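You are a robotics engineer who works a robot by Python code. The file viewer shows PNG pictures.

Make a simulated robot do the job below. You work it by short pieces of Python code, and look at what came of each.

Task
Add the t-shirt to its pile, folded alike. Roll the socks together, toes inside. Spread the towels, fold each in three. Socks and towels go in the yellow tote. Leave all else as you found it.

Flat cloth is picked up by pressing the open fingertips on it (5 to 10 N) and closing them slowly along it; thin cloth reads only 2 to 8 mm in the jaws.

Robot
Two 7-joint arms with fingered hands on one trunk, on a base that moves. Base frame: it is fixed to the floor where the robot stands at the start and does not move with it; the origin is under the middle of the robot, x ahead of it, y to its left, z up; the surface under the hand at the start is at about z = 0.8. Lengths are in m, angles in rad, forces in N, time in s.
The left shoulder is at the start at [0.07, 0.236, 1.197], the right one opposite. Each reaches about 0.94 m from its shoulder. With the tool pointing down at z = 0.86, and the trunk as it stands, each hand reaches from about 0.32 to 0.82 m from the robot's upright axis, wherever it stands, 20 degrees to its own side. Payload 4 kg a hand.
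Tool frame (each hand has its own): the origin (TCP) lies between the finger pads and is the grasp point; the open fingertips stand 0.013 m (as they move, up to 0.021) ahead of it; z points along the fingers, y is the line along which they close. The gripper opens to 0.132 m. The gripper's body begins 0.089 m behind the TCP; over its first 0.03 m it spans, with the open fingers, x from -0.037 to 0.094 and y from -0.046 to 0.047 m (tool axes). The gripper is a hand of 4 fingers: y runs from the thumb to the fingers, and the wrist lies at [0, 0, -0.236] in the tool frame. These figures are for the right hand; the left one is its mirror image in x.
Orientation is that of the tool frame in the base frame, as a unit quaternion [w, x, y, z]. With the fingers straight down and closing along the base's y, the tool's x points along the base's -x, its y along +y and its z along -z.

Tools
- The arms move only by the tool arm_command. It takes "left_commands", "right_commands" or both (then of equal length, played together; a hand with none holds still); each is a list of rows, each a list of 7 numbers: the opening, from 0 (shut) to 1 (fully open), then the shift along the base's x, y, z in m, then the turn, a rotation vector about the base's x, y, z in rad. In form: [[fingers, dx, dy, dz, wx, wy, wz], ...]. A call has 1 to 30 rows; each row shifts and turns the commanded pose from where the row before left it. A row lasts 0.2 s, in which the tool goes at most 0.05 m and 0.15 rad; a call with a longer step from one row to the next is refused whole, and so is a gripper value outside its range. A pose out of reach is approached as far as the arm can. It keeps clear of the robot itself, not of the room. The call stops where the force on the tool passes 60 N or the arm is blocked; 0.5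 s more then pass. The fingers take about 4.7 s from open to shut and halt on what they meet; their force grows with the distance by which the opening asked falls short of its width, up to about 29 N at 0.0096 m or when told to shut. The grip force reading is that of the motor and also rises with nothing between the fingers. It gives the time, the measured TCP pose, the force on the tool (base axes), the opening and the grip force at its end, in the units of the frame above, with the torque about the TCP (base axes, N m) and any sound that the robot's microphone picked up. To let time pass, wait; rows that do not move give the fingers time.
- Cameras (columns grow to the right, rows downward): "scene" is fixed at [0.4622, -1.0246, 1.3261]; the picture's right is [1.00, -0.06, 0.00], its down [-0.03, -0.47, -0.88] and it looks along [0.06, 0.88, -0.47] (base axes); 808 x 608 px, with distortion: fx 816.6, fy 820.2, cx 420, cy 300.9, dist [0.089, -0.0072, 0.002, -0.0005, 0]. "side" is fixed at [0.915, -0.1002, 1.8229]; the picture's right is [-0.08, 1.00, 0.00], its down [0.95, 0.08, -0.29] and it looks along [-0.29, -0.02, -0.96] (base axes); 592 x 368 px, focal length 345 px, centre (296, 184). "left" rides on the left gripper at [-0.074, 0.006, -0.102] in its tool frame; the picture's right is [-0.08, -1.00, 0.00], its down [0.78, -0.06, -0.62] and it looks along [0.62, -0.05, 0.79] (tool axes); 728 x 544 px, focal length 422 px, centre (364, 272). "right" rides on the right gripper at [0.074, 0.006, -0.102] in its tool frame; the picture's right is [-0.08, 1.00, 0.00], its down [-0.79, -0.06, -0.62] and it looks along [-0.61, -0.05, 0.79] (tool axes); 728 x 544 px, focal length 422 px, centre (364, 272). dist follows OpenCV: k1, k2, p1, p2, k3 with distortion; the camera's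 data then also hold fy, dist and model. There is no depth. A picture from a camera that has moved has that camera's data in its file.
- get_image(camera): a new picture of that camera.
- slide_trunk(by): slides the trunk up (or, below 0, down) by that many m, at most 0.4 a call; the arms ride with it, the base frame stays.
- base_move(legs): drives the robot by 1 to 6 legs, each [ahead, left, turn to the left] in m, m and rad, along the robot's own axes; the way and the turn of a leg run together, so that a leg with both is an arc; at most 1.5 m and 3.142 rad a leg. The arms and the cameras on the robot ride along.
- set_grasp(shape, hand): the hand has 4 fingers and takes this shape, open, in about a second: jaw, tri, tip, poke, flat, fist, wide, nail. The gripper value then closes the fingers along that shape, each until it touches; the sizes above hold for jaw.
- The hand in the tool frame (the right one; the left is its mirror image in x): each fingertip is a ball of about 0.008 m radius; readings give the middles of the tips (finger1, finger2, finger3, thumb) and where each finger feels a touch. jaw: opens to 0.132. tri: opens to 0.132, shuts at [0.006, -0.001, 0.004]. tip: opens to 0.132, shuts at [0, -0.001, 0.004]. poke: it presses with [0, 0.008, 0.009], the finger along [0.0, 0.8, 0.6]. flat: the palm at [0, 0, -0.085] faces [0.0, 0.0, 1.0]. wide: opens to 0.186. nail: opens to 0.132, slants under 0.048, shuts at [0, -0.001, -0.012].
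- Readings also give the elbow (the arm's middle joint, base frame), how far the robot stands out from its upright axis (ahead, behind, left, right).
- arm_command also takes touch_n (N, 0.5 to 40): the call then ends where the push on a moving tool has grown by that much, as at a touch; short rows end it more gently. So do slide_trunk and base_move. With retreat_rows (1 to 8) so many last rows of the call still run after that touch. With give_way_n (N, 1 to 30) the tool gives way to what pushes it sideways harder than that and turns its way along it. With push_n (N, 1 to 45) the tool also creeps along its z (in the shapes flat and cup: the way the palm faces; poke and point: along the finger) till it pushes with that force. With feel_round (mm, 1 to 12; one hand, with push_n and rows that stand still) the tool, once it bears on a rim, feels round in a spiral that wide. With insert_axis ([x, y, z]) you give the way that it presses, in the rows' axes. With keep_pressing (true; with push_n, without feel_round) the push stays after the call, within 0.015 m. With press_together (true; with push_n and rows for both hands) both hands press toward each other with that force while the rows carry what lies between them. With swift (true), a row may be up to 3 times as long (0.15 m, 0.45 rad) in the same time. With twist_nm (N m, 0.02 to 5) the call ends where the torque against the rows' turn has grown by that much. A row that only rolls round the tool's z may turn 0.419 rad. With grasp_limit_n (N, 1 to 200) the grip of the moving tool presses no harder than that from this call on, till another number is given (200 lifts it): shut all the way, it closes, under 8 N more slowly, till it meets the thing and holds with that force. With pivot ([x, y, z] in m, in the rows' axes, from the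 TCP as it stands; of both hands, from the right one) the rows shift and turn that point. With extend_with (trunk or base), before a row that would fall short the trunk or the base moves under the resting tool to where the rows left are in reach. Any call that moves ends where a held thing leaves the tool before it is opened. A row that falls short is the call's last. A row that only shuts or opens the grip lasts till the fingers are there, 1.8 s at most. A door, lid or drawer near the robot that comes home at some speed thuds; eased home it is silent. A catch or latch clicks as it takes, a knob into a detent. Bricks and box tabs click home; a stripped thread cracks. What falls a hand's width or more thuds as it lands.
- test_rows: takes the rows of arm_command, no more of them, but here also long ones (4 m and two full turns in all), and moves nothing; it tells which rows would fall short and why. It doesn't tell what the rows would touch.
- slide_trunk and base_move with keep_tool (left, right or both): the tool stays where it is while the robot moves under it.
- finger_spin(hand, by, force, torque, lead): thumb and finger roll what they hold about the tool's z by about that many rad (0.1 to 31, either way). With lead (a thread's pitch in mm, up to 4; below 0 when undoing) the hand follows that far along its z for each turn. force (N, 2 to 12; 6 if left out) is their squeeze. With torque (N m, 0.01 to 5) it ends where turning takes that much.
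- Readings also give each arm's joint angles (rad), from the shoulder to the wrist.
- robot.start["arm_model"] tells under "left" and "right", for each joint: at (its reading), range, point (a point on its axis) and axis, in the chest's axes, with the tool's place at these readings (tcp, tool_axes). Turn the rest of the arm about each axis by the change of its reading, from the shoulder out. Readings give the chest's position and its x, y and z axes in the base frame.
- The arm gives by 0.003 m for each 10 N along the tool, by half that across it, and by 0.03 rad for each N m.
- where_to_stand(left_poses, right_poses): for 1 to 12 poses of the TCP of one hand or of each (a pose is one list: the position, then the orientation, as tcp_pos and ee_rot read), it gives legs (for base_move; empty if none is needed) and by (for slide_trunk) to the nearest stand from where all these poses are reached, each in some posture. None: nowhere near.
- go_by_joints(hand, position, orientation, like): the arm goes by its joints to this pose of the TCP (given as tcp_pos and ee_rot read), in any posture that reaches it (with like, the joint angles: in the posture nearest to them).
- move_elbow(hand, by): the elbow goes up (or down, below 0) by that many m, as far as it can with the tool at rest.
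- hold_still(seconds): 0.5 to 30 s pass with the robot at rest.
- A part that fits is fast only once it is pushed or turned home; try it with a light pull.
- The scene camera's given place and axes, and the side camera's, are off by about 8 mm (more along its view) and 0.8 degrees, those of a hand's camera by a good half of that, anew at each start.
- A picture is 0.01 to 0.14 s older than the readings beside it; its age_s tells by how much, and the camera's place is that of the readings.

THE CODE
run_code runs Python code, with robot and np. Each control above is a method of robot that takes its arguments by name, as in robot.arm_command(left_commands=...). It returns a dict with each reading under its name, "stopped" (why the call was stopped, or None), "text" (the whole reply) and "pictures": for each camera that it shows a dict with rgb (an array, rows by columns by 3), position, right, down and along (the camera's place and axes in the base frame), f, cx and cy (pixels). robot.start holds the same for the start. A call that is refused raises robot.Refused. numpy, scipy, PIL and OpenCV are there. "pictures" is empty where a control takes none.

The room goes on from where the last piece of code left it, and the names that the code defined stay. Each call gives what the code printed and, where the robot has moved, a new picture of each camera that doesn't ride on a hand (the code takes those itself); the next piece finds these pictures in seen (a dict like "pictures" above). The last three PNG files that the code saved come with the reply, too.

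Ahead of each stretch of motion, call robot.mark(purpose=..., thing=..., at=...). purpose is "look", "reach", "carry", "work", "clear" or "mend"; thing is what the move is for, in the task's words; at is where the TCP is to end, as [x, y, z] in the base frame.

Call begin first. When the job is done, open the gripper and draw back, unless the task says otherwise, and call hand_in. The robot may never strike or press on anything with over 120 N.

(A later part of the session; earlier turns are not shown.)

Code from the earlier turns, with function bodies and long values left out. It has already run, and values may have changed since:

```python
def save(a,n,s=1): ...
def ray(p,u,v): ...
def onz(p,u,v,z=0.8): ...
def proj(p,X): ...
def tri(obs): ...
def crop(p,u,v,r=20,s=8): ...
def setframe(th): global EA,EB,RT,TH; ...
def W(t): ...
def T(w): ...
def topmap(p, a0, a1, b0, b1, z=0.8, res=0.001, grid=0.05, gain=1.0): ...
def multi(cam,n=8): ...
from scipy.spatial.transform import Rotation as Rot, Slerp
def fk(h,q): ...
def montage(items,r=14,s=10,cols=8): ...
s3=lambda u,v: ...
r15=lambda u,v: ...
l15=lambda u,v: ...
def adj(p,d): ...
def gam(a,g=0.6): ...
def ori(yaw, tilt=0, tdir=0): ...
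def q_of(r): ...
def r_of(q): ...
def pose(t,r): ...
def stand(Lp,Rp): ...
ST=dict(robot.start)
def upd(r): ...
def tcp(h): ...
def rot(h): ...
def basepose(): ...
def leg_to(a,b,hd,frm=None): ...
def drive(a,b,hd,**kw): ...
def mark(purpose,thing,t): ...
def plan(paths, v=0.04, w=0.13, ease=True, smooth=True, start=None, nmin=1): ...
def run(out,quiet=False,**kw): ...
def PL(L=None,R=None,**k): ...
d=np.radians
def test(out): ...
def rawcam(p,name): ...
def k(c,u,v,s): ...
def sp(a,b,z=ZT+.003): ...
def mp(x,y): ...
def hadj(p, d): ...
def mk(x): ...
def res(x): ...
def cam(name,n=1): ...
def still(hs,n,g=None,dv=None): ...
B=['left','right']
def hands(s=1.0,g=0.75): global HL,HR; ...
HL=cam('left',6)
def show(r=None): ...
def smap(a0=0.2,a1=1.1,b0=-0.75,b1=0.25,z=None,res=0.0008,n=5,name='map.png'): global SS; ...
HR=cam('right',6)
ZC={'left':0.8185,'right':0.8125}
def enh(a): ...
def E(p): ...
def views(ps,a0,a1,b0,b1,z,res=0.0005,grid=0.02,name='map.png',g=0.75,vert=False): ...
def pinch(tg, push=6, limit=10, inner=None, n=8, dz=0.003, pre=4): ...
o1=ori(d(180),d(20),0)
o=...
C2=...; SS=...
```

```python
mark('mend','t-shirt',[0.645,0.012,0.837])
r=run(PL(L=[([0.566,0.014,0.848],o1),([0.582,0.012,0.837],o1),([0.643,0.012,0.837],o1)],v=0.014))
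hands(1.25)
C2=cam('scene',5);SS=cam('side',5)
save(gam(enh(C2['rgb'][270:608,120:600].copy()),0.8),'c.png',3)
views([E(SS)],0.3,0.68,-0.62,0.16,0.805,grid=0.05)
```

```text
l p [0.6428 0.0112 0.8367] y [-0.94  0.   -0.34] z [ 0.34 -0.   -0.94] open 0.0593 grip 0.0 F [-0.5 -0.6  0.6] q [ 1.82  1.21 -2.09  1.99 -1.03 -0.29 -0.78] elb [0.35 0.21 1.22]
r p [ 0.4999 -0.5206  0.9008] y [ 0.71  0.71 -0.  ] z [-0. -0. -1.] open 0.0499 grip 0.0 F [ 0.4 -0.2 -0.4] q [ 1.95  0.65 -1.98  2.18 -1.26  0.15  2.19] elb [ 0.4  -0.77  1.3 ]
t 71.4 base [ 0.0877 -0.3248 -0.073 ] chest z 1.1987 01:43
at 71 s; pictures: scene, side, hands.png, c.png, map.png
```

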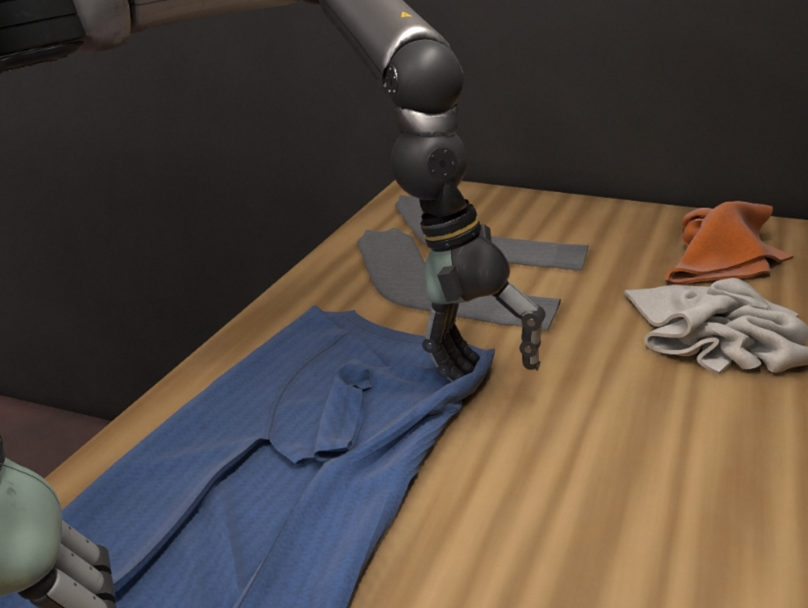

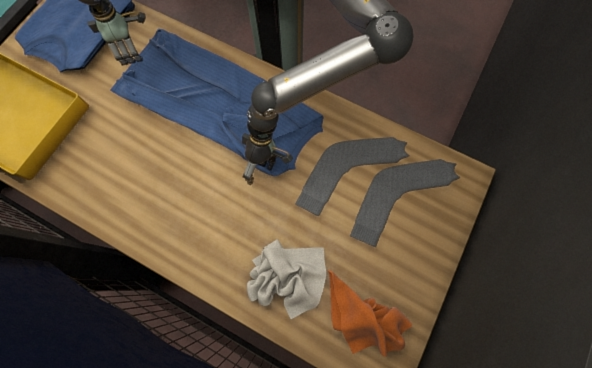

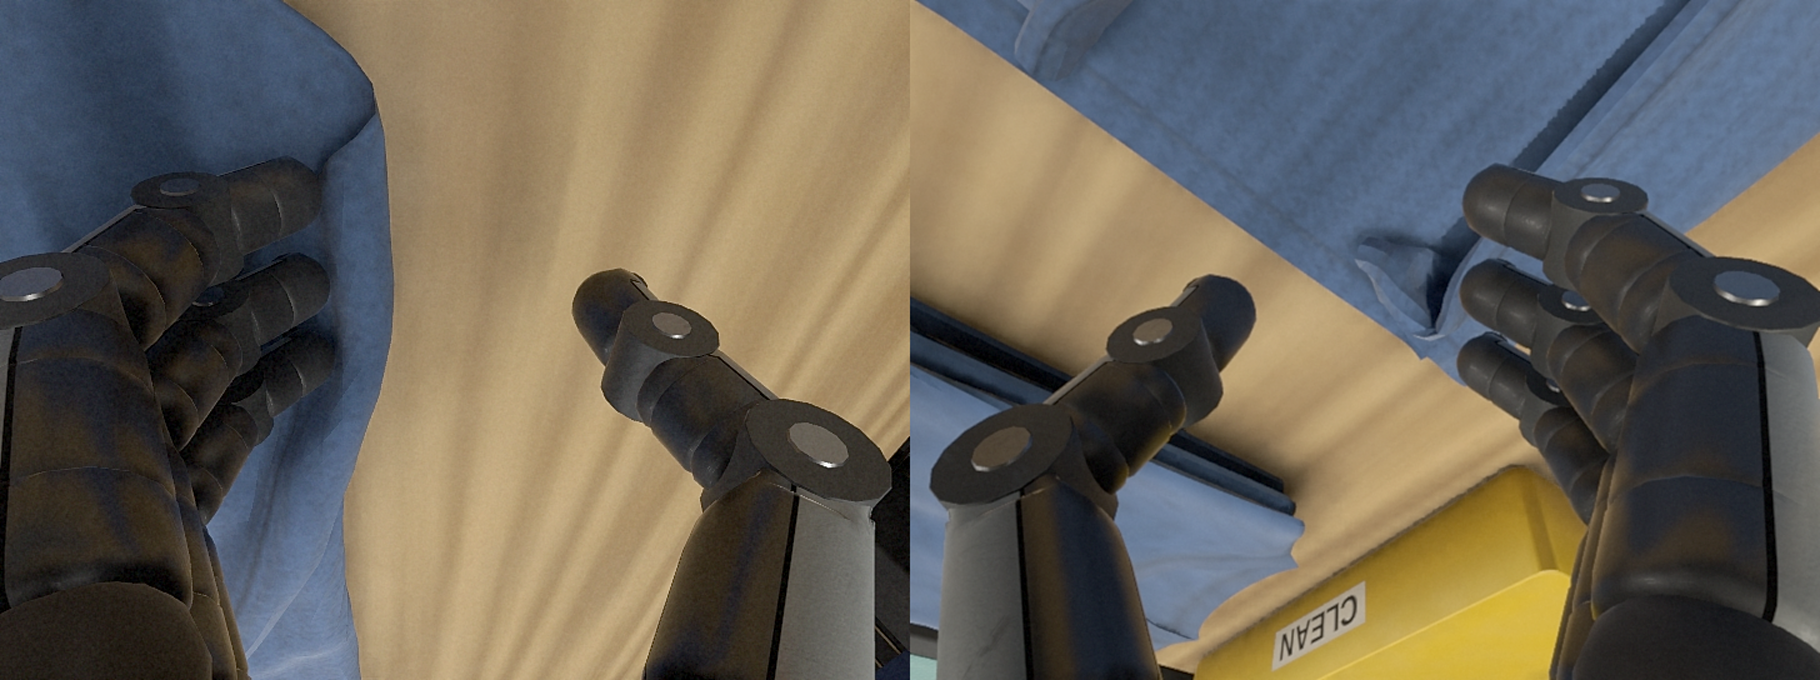

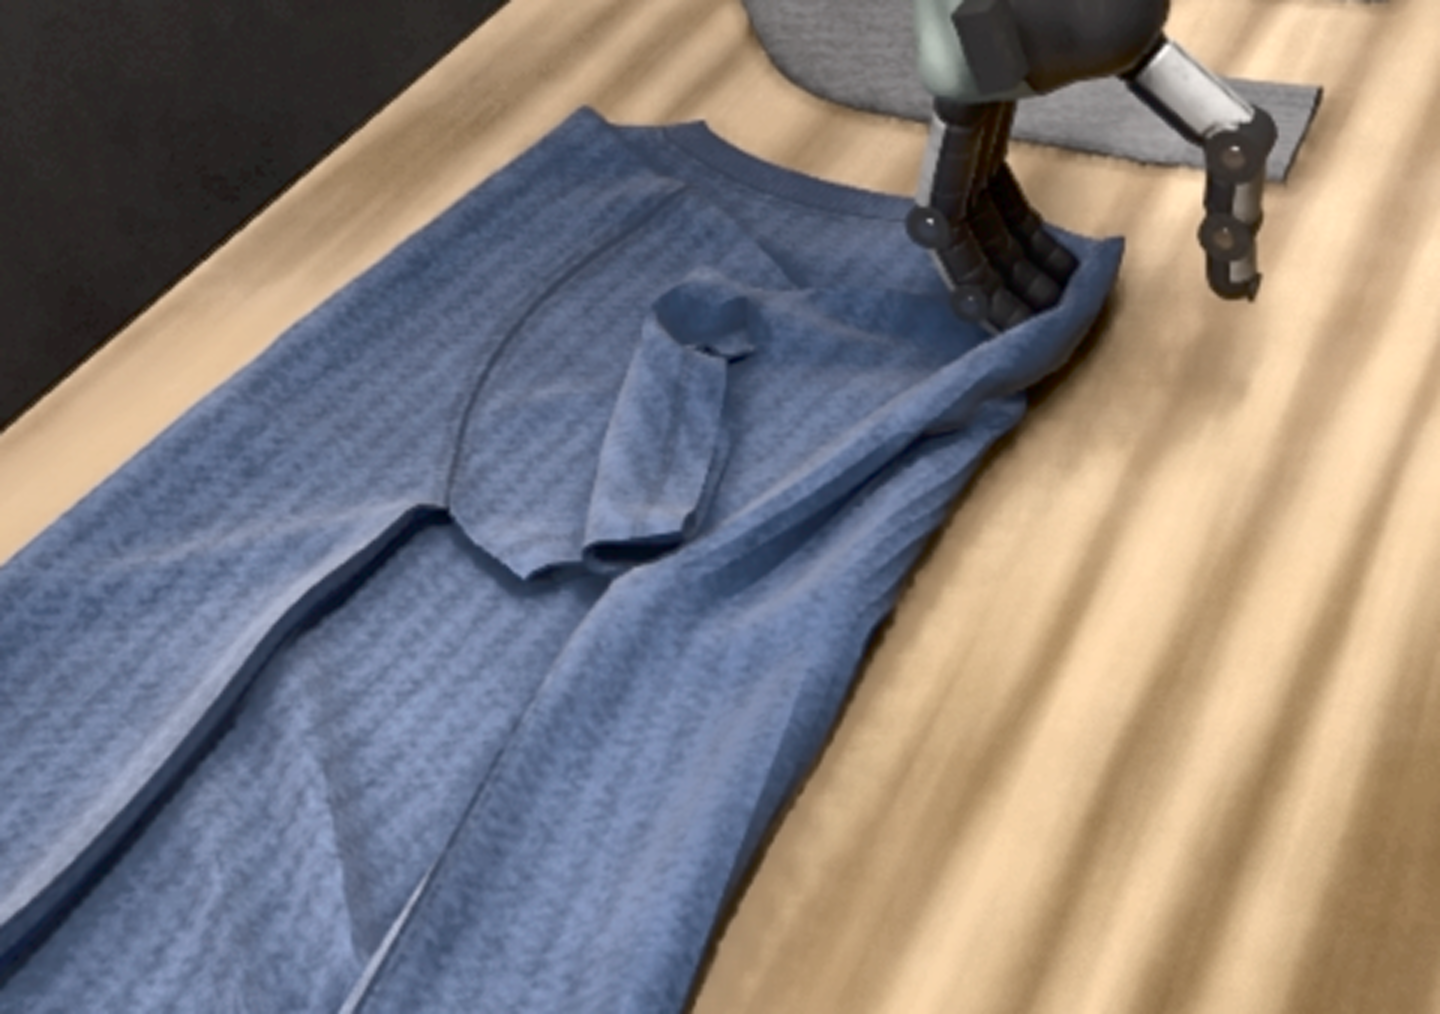

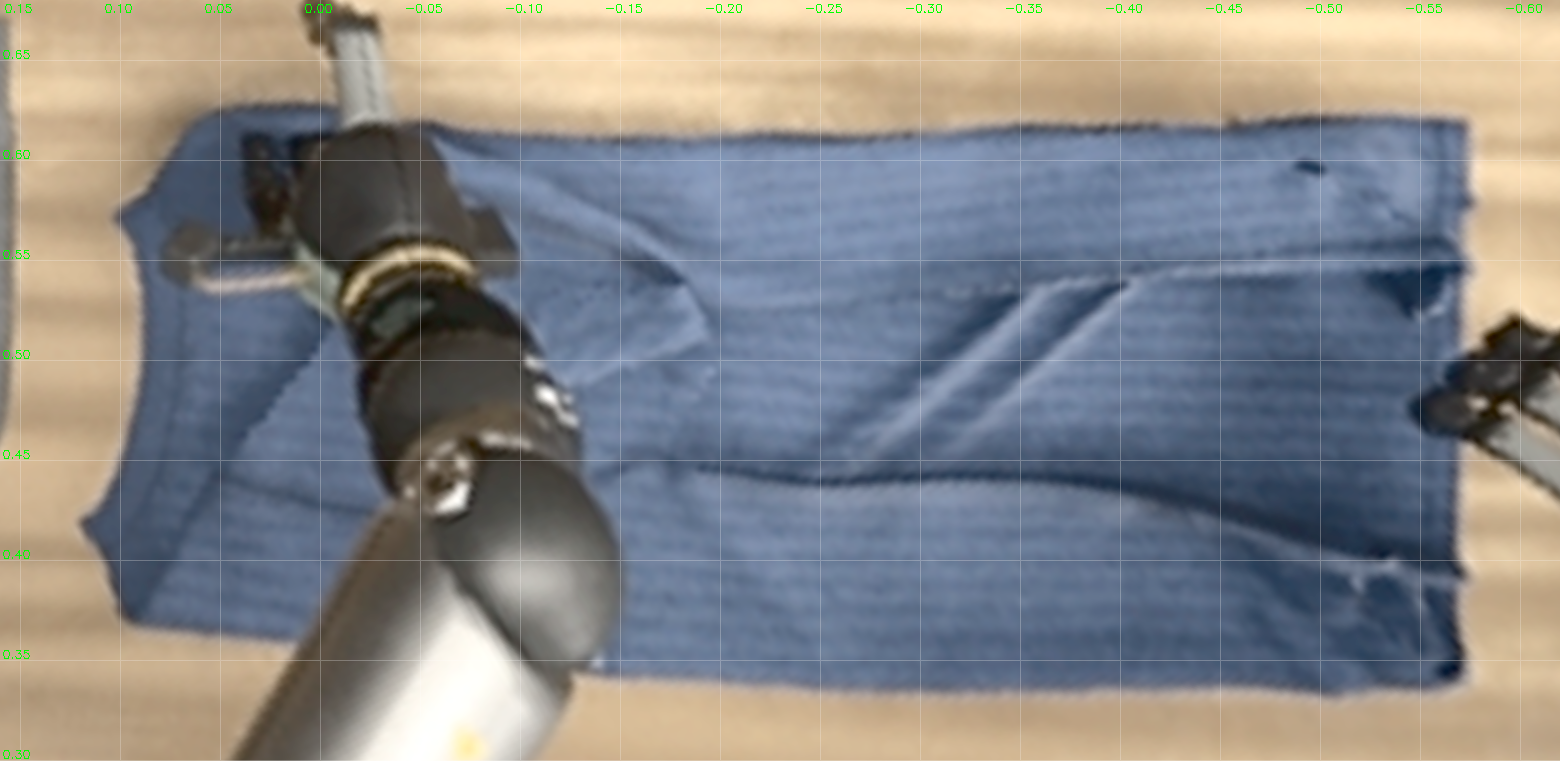

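```python
def rel(p,r,fb,cb=None):
    # the pose that, with the base at cb (now), rides to (p,r) when the base goes to fb
    cb=basepose() if cb is None else np.array(cb);dth=cb[2]-fb[2];Rz=Rot.from_rotvec([0,0,dth])
    q=Rz.apply(np.array(p,float)-[fb[0],fb[1],0])+[cb[0],cb[1],0]
    return (q,None if r is None else Rz*r)
def relp(wps,fb): return [rel(w[0],w[1] if len(w)>1 else None,fb)+tuple(w[2:]) for w in wps]
FB1=(0.0,-0.02,d(-15));FB2=(0.02,-0.33,d(-15));y90=ori(d(90))
L1=[([0.598,0.029,0.885],y90,0.05),([0.598,0.029,0.82],y90),([0.59,-0.20,1.01],y90)]
R1=[([0.395,0.055,0.885],y90,0.05),([0.395,0.055,0.815],y90),([0.386,-0.19,1.02],y90)]
test(PL(L=relp(L1,FB1),R=relp(R1,FB1)))
L2_=[([0.59,-0.20,1.01],y90),([0.578,-0.511,0.84],y90),([0.578,-0.66,0.85],ori(d(90),d(20),d(-90)))]
R2_=[([0.386,-0.19,1.02],y90),([0.373,-0.522,0.84],y90),([0.373,-0.66,0.85],ori(d(90),d(20),d(-90)))]
test(PL(L=relp(L2_,FB2),R=relp(R2_,FB2)))
print(relp(L1,FB1)[0][0],relp(R1,FB1)[0][0])
```

```text
37 rows: every row is in reach
38 rows: right hand would fall short: row 7, 8, 9, 10 (row 7: the arm would meet the robot's body; short by 0.025 m and 0.105 rad; another posture of the arm reaches the last pose; with extend_with the robot looks for a place from which the rows are in reach)
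[ 0.6659 -0.1645  0.885 ] [ 0.4616 -0.177   0.885 ]
at 71 s; pictures: scene, side
```

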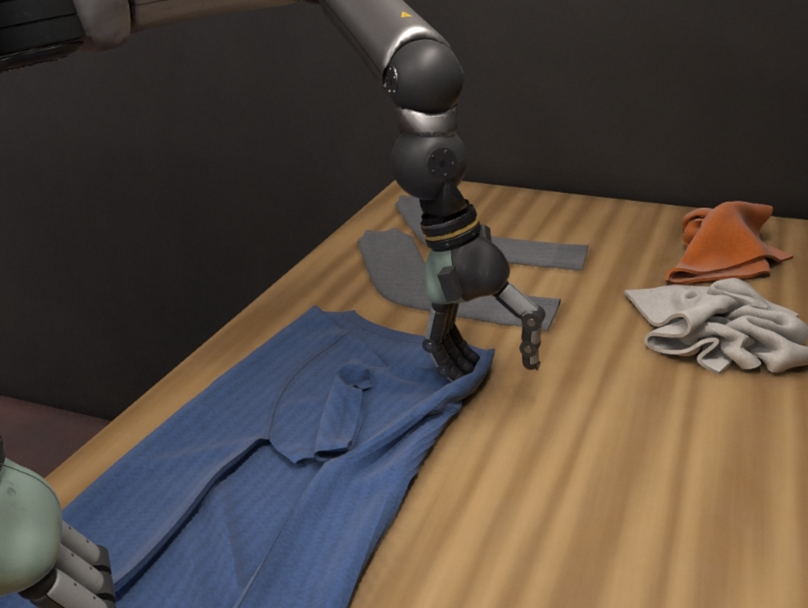

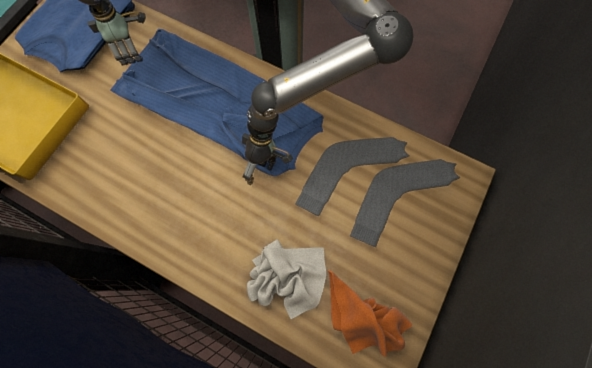

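```python
FB2=(-0.005,-0.29,d(-12))
L1[2]=([0.588,-0.245,1.035],y90);R1[2]=([0.384,-0.24,1.045],y90)
L2_[0]=L1[2];R2_[0]=R1[2]
ok=test(PL(L=relp(L1,FB1),R=relp(R1,FB1)))
ok2=test(PL(L=relp(L2_,FB2),R=relp(R2_,FB2)))
if ok:
    mark('reach','t-shirt',[0.598,0.029,0.822])
    lp=relp(L1[:1],FB1)[0];rp=relp(R1[:1],FB1)[0]
    o=PL(L=[([0.625,0.012,0.875],ori(d(175),d(12),0),0.05),(lp[0]+[0,0,0.01],lp[1],0.05)],R=[([0.495,-0.48,0.90],ori(d(52)),0.05),(rp[0]+[0,0,0.01],rp[1],0.05)],v=0.04,w=0.14)
    if test(o):
        run(o);drive(*FB1);hands(1.25)
        SS=cam('side',4)
        views([E(SS),E(HL),E(HR)],0.32,0.68,-0.12,0.16,0.805,grid=0.02)
```

```text
39 rows: every row is in reach
31 rows: left hand would fall short: row 15, 16 (row 15: joint 2 at its end (1 is at the shoulder); short by 0.067 m and 0.14 rad; no clear posture reaches the last pose from here; it does with the base 0.1 m ahead and 0.0 to the left; it does with the tool turned by [-0.227, -0.122, 0.07] rad about the base axes; with extend_with the robot looks for a place from which the rows are in reach)
12 rows: every row is in reach
l p [ 0.6659 -0.1637  0.895 ] y [-0.19  0.98 -0.  ] z [-0. -0. -1.] open 0.0510 grip 0.1 F [-0.1  0.2 -0.2] q [ 1.91  0.57 -2.05  1.65 -1.25  0.26 -1.82] elb [0.48 0.05 1.29]
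r p [ 0.4618 -0.1761  0.8946] y [-0.19  0.98 -0.  ] z [-0. -0. -1.] open 0.0499 grip 0.0 F [ 0.7 -0.6  0.2] q [ 1.93 -0.33 -1.85  1.61 -1.16  0.33  1.69] elb [ 0.45 -0.45  1.3 ]
t 74.2 base [ 0.0877 -0.3248 -0.073 ] chest z 1.1984 01:46
l p [0.6006 0.0319 0.8956] y [-0.    1.   -0.01] z [-0.   -0.01 -1.  ] open 0.0510 grip 0.1 F [-0.2  0.   0. ] q [ 1.91  0.57 -2.05  1.65 -1.25  0.26 -1.82] elb [0.46 0.27 1.29]
r p [0.3975 0.0583 0.8945] y [ 0.  1. -0.] z [-0. -0. -1.] open 0.0499 grip 0.0 F [ 0.4 -0.1  0.1] q [ 1.93 -0.33 -1.85  1.61 -1.16  0.32  1.69] elb [ 0.33 -0.21  1.3 ]
t 76.7 base [-0.0014 -0.0177 -0.269 ] chest z 1.1982 01:46
at 77 s; pictures: scene, side, hands.png, map.png
```

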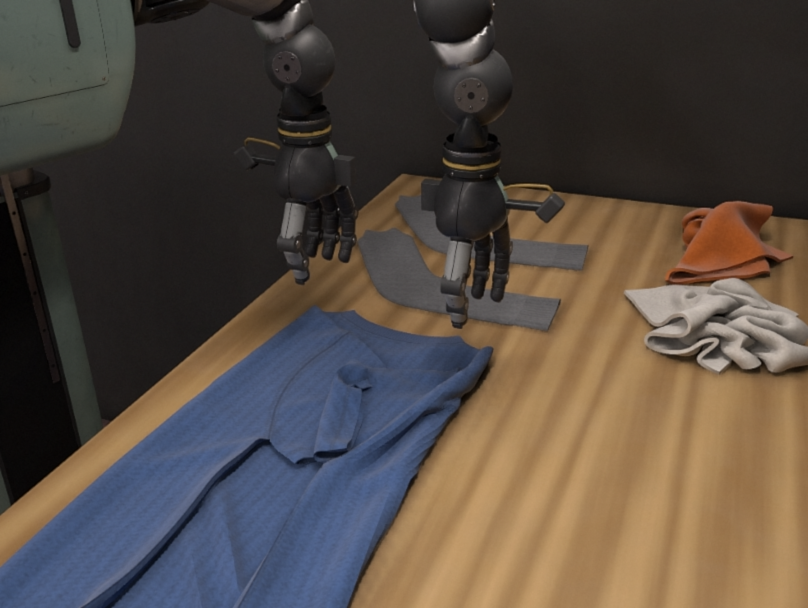

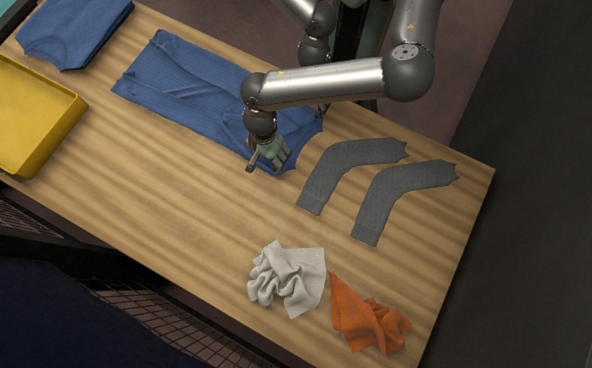

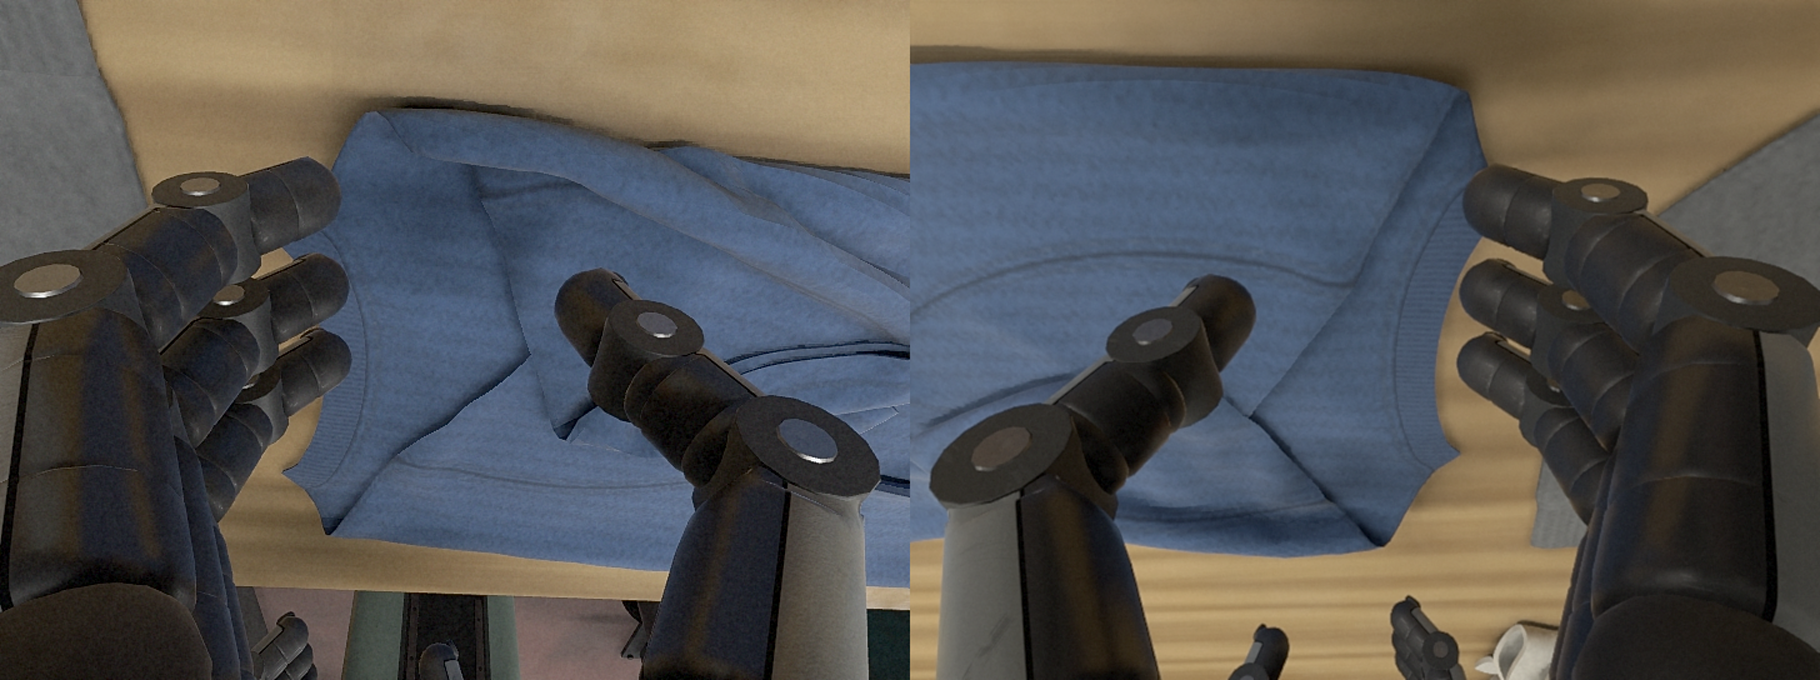

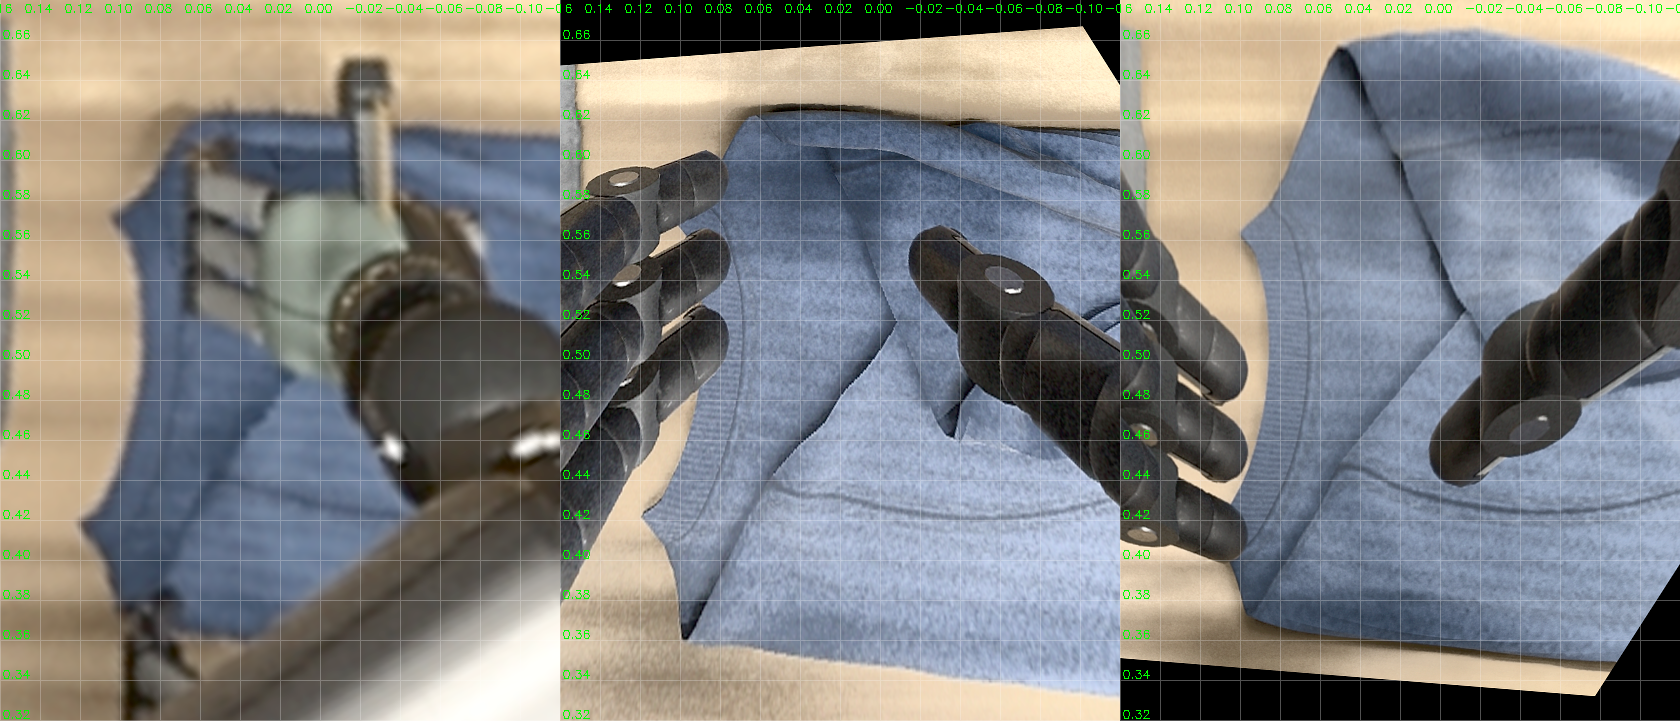

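```python
r=pinch({'left':(0.595,0.034,ZC['left']+0.002,y90),'right':(0.395,0.057,ZC['right']+0.002,y90)},inner={'left':-1,'right':-1},limit=12,n=9)
hands(1.25)
```

```text
l p [0.5953 0.0327 0.8193] y [-0.    1.   -0.01] z [ 0.   -0.01 -1.  ] open 0.0502 grip 0.0 F [-0.7  0.4  5.6] q [ 1.77  0.57 -2.09  1.62 -1.14  0.14 -1.83] elb [0.47 0.27 1.24]
r p [0.395  0.0564 0.8132] y [ 0.    1.   -0.01] z [ 0.   -0.01 -1.  ] open 0.0502 grip 0.0 F [ 1.  -0.3  5.9] q [ 1.78 -0.38 -1.98  1.55 -1.09  0.2   1.67] elb [ 0.34 -0.2   1.25]
t 78.9 base [-0.0014 -0.0177 -0.269 ] chest z 1.1986 01:46
l p [0.595  0.0138 0.8169] y [-0.  1.  0.] z [ 0.  0. -1.] open 0.0146 grip 11.6 F [-1.1  1.3  6.1] q [ 1.75  0.51 -2.08  1.58 -1.15  0.15 -1.8 ] elb [0.47 0.25 1.24]
r p [0.3952 0.0372 0.8116] y [0. 1. 0.] z [ 0.  0. -1.] open 0.0161 grip 12.2 F [1.7 2.  6.4] q [ 1.78 -0.32 -1.99  1.61 -1.08  0.17  1.66] elb [ 0.35 -0.22  1.25]
t 81.2 base [-0.0014 -0.0177 -0.269 ] chest z 1.1984 01:47
[[-0.0232, 0.0117, 0.0039], [-0.0001, 0.0139, 0.0038], [0.0226, 0.0136, 0.0035], [-0.0004, -0.0077, 0.0009]]
[[0.0227, 0.0125, 0.0037], [0.0009, 0.0152, 0.0037], [-0.0233, 0.0143, 0.0032], [-0.0002, -0.0107, -0.0002]]
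at 82 s; pictures: scene, side, hands.png
```

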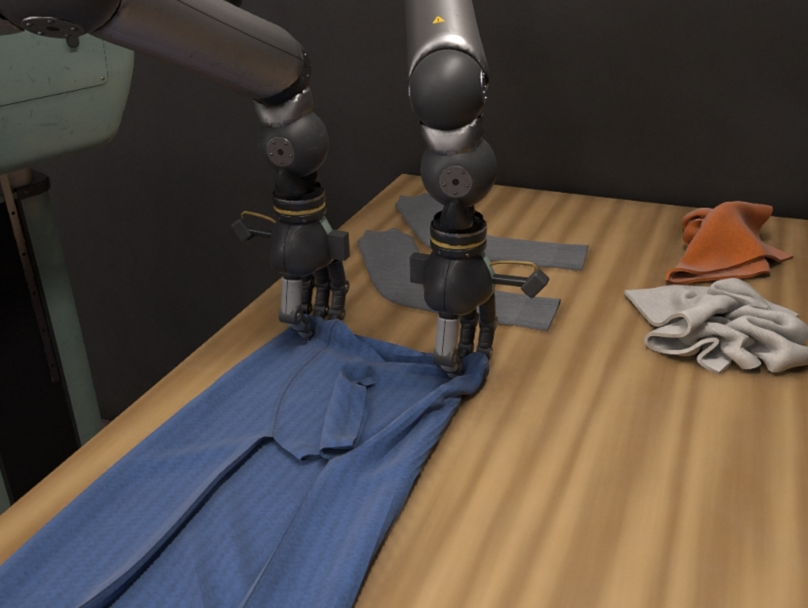

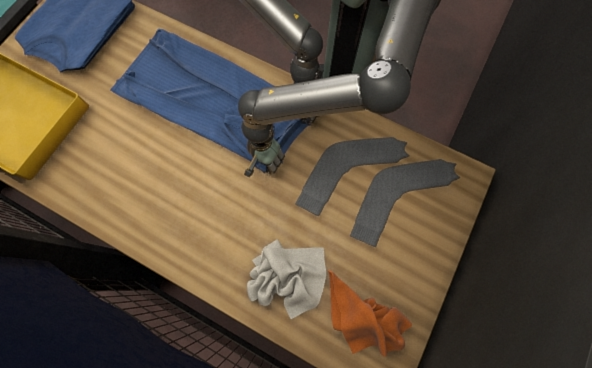

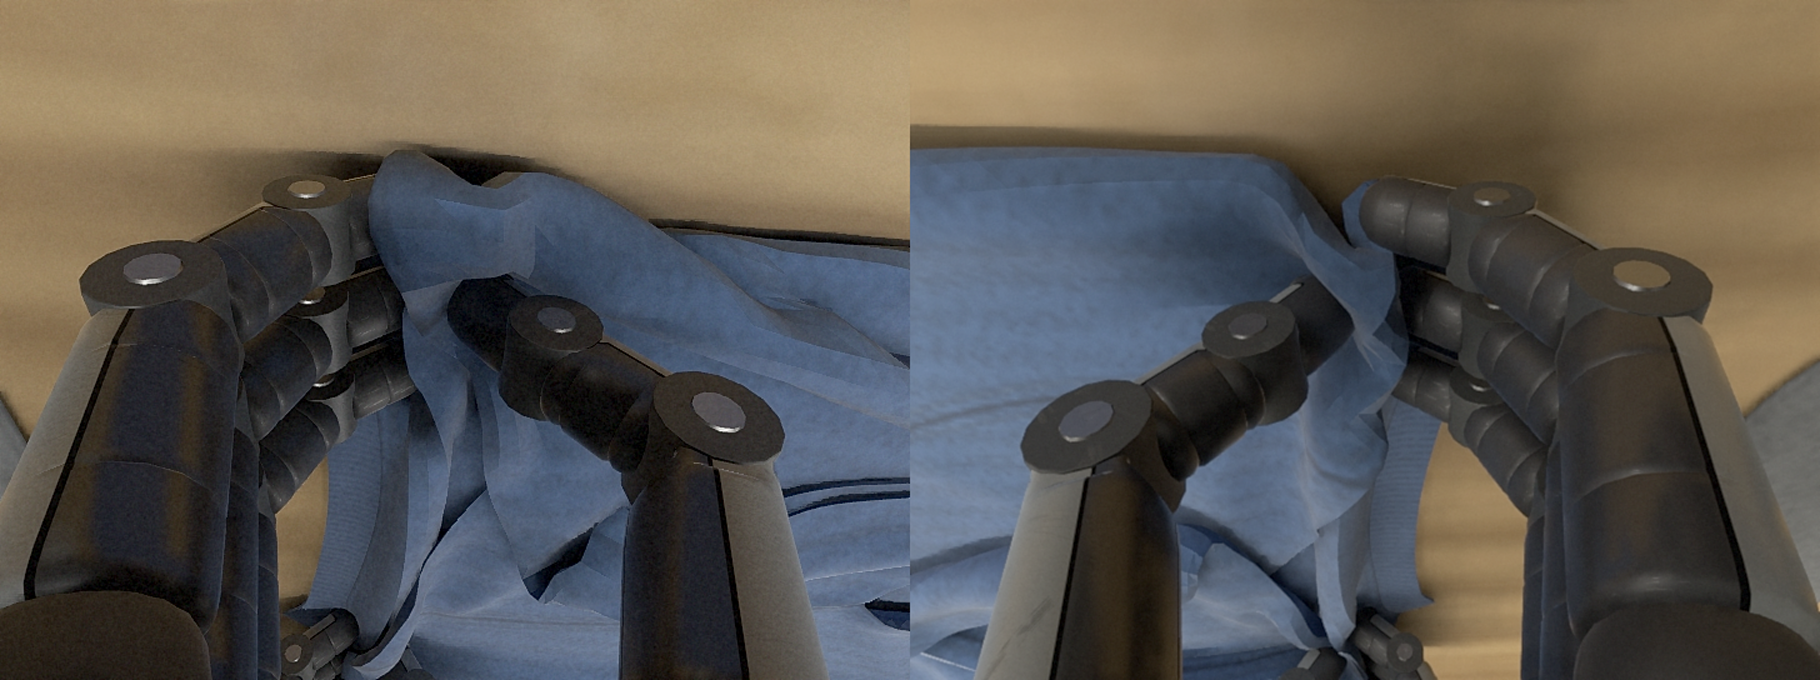

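```python
mark('work','t-shirt',[0.578,-0.511,0.84])
o=PL(L=[([0.594,0.0,0.835],y90),([0.591,-0.12,0.935],),([0.587,-0.245,1.03],)],R=[([0.394,0.022,0.83],y90),([0.389,-0.11,0.935],),([0.384,-0.245,1.04],)],v=0.03)
if test(o):
    run(o);hands(1.25)
    for FB2 in [(0.03,-0.30,d(-15)),(0.02,-0.32,d(-15)),(0.04,-0.31,d(-20)),(0.03,-0.33,d(-10))]:
        print(FB2);L2_[0]=(tcp('left'),y90);R2_[0]=(tcp('right'),y90)
        test(PL(L=relp(L2_,FB2),R=relp(R2_,FB2)))
```

```text
14 rows: every row is in reach
l p [ 0.5865 -0.2472  1.028 ] y [ 0.01  1.   -0.  ] z [-0. -0. -1.] open 0.0062 grip 12.3 F [-0.9  0.1 -0.1] q [ 2.09 -0.32 -2.32  0.82 -1.21  0.97 -1.74] elb [ 0.38 -0.01  1.34]
r p [ 0.3839 -0.2475  1.0375] y [-0.  1. -0.] z [-0. -0. -1.] open 0.0062 grip 11.9 F [ 1.4 -0.4  0. ] q [ 2.32  0.52 -1.96  2.12 -1.24  0.55  1.29] elb [ 0.2  -0.47  1.4 ]
t 86.7 base [-0.0014 -0.0177 -0.269 ] chest z 1.1985 01:48
(0.03, -0.3, np.float64(-0.2617993877991494))
28 rows: every row is in reach
(0.02, -0.32, np.float64(-0.2617993877991494))
29 rows: every row is in reach
(0.04, -0.31, np.float64(-0.3490658503988659))
31 rows: every row is in reach
(0.03, -0.33, np.float64(-0.17453292519943295))
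27 rows: every row is in reach
at 88 s; pictures: scene, side, hands.png
```

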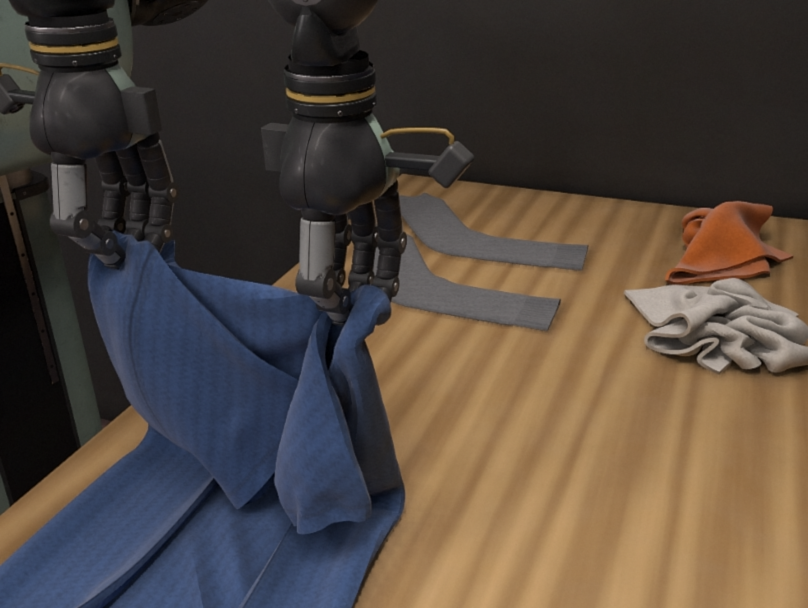

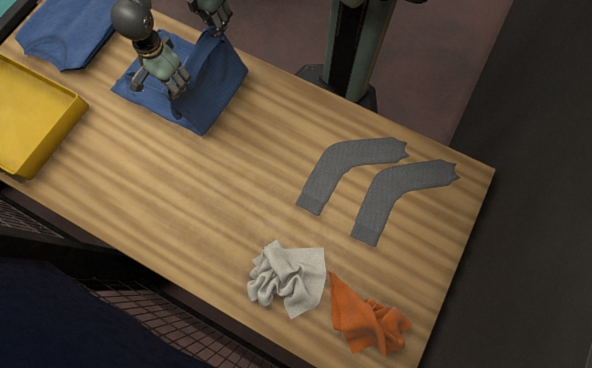

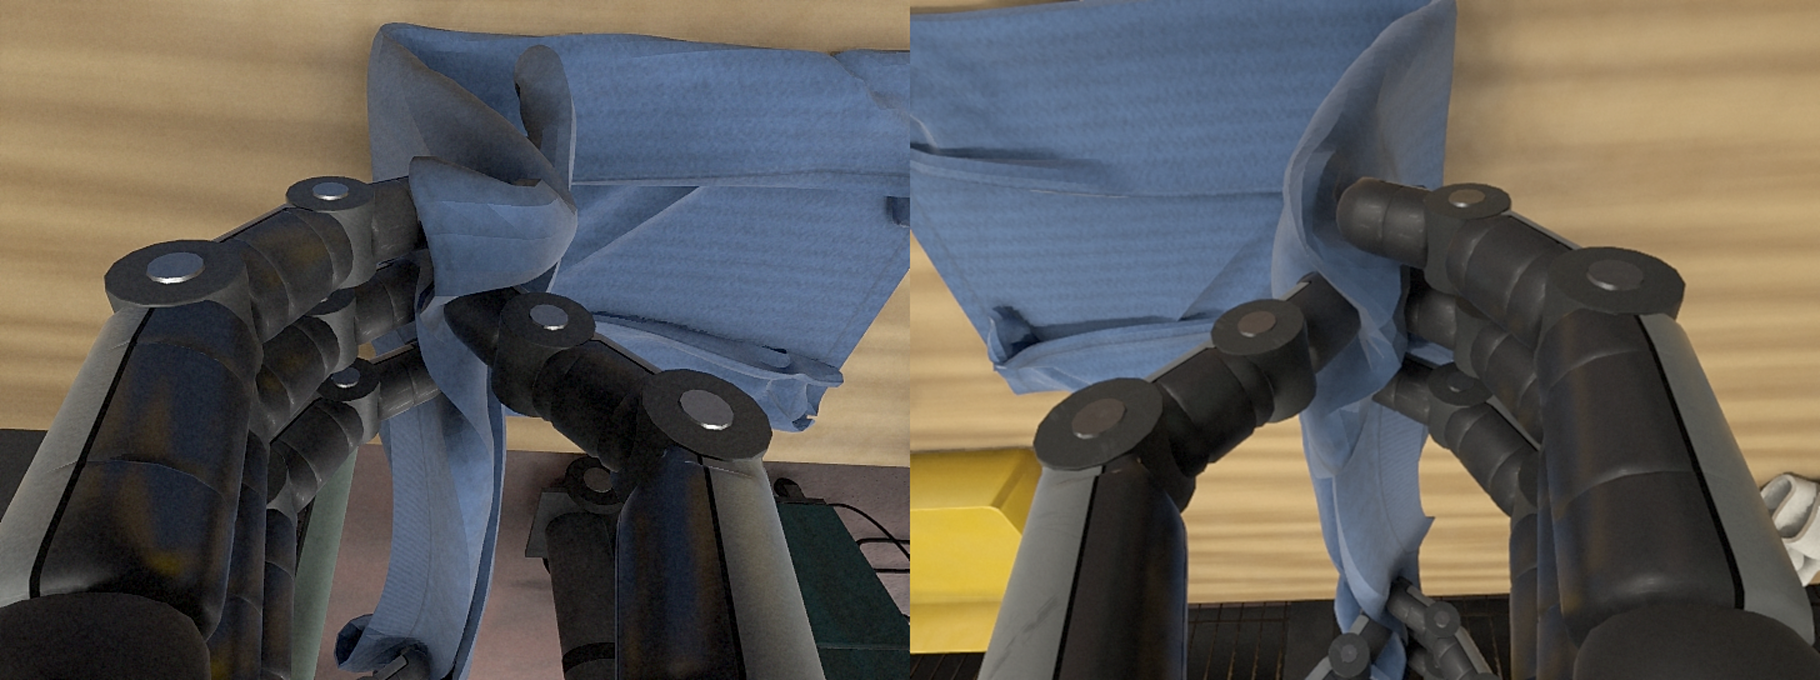

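```python
drive(0.025,-0.31,d(-13),keep_tool='both')
o=PL(L=[([0.582,-0.37,0.945],y90),([0.578,-0.495,0.858],y90)],R=[([0.379,-0.378,0.947],y90),([0.375,-0.508,0.853],y90)],v=0.028)
if test(o):
    run(o);hands(1.25)
    SS=cam('side',5);views([E(SS)],0.28,0.72,-0.72,-0.15,0.81,grid=0.05)
```

```text
l p [ 0.5863 -0.2457  1.0276] y [0. 1. 0.] z [-0.  0. -1.] open 0.0062 grip 12.2 F [-1.1  0.1 -0.4] q [ 2.3   0.53 -2.17  1.79 -1.25  0.55 -1.75] elb [ 0.42 -0.01  1.39]
r p [ 0.3841 -0.2469  1.0375] y [-0.    1.   -0.01] z [-0.01 -0.01 -1.  ] open 0.0062 grip 12.1 F [ 1.2 -0.  -0.4] q [ 2.27 -0.17 -1.68  1.79 -1.17  0.62  1.82] elb [ 0.32 -0.53  1.41]
t 94.1 base [ 0.0284 -0.3128 -0.233 ] chest z 1.1982 01:50
13 rows: every row is in reach
l p [ 0.5784 -0.4987  0.8584] y [-0.  1.  0.] z [ 0.  0. -1.] open 0.0062 grip 12.3 F [-1.1  0.3 -0.3] q [ 1.83 -0.14 -2.15  1.18 -1.08  0.46 -1.55] elb [ 0.46 -0.25  1.27]
r p [ 0.3741 -0.5103  0.8531] y [-0.  1.  0.] z [-0.  0. -1.] open 0.0060 grip 11.9 F [1.2 0.3 0.4] q [ 1.98  0.43 -2.16  2.26 -1.03  0.04  1.5 ] elb [ 0.31 -0.75  1.31]
t 98.2 base [ 0.0285 -0.3127 -0.233 ] chest z 1.1981 01:50
at 98 s; pictures: scene, side, hands.png, map.png
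```

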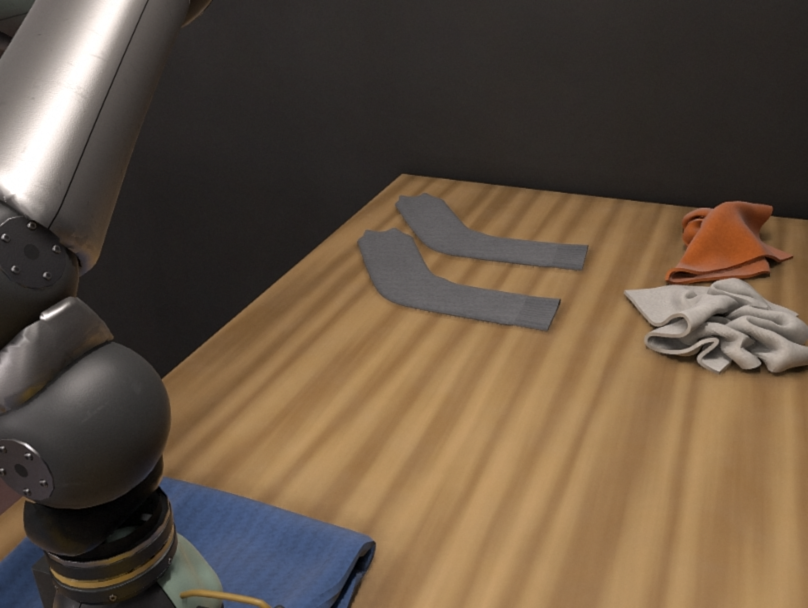

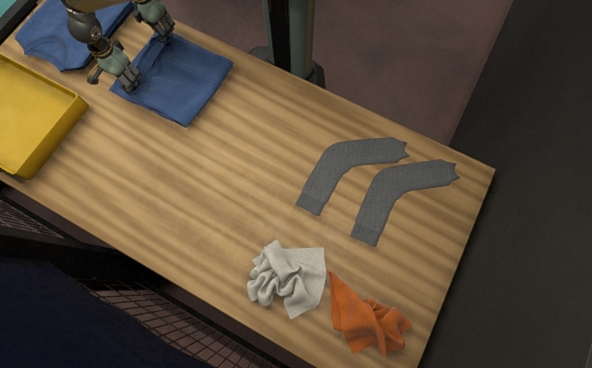

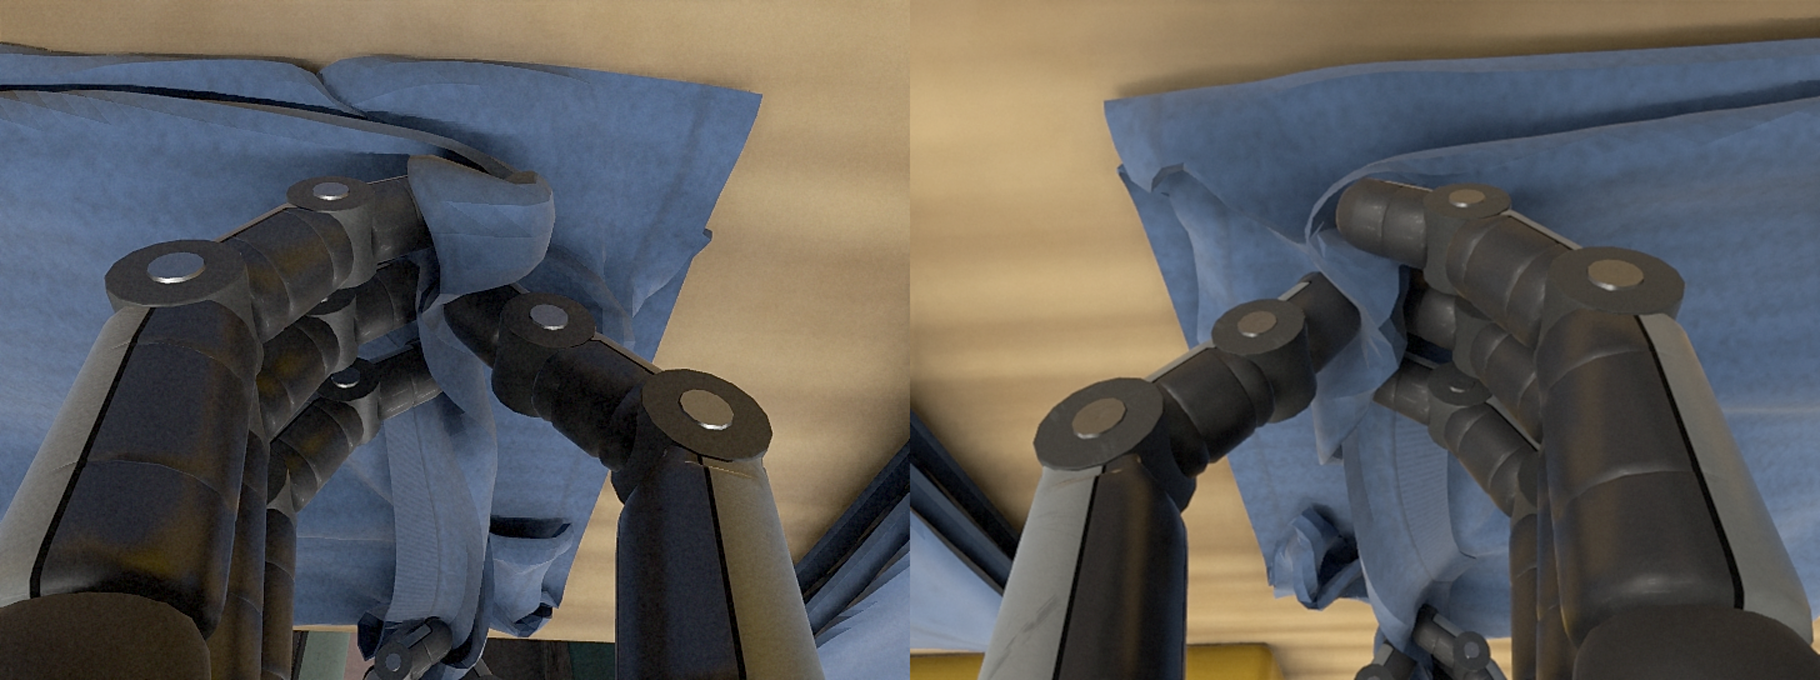

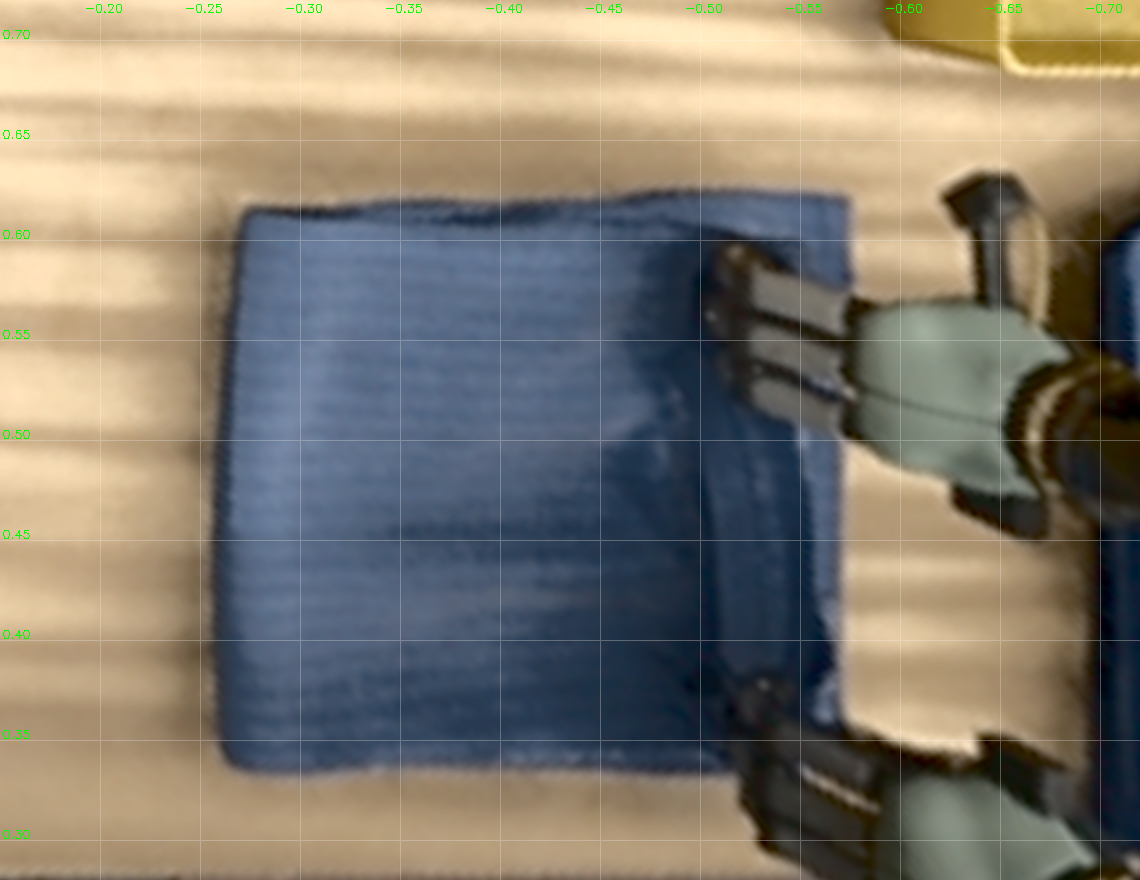

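```python
run(PL(L=[([0.581,-0.506,0.847],y90)],R=[([0.374,-0.520,0.841],y90)],v=0.012),quiet=True)
mark('clear','t-shirt',[0.58,-0.50,0.866])
o2=ori(d(90),d(18),d(-90))
run(still(B,3,g=0.024),quiet=True)
run(PL(L=[([0.58,-0.497,0.868],o2,0.065)],R=[([0.377,-0.51,0.862],o2,0.065)],v=0.008,w=0.05))
hands(1.25)
SS=cam('side',5);views([E(SS)],0.28,0.72,-0.72,-0.15,0.81,grid=0.05)
```

```text
l p [ 0.5804 -0.4959  0.8687] y [-0.    0.95 -0.31] z [ 0.01 -0.31 -0.95] open 0.0640 grip 0.1 F [-0.6 -0.5 -0.1] q [ 1.8   0.18 -2.03  1.49 -0.85  0.25 -1.52] elb [ 0.49 -0.14  1.26]
r p [ 0.3772 -0.5093  0.8618] y [ 0.    0.95 -0.32] z [-0.   -0.32 -0.95] open 0.0640 grip 0.0 F [ 0.7 -0.4 -0.3] q [ 2.    0.09 -2.14  2.17 -1.23  0.14  1.72] elb [ 0.36 -0.64  1.33]
t 103.3 base [ 0.0285 -0.3127 -0.233 ] chest z 1.1981 01:52
at 103 s; pictures: scene, side, hands.png, map.png
```

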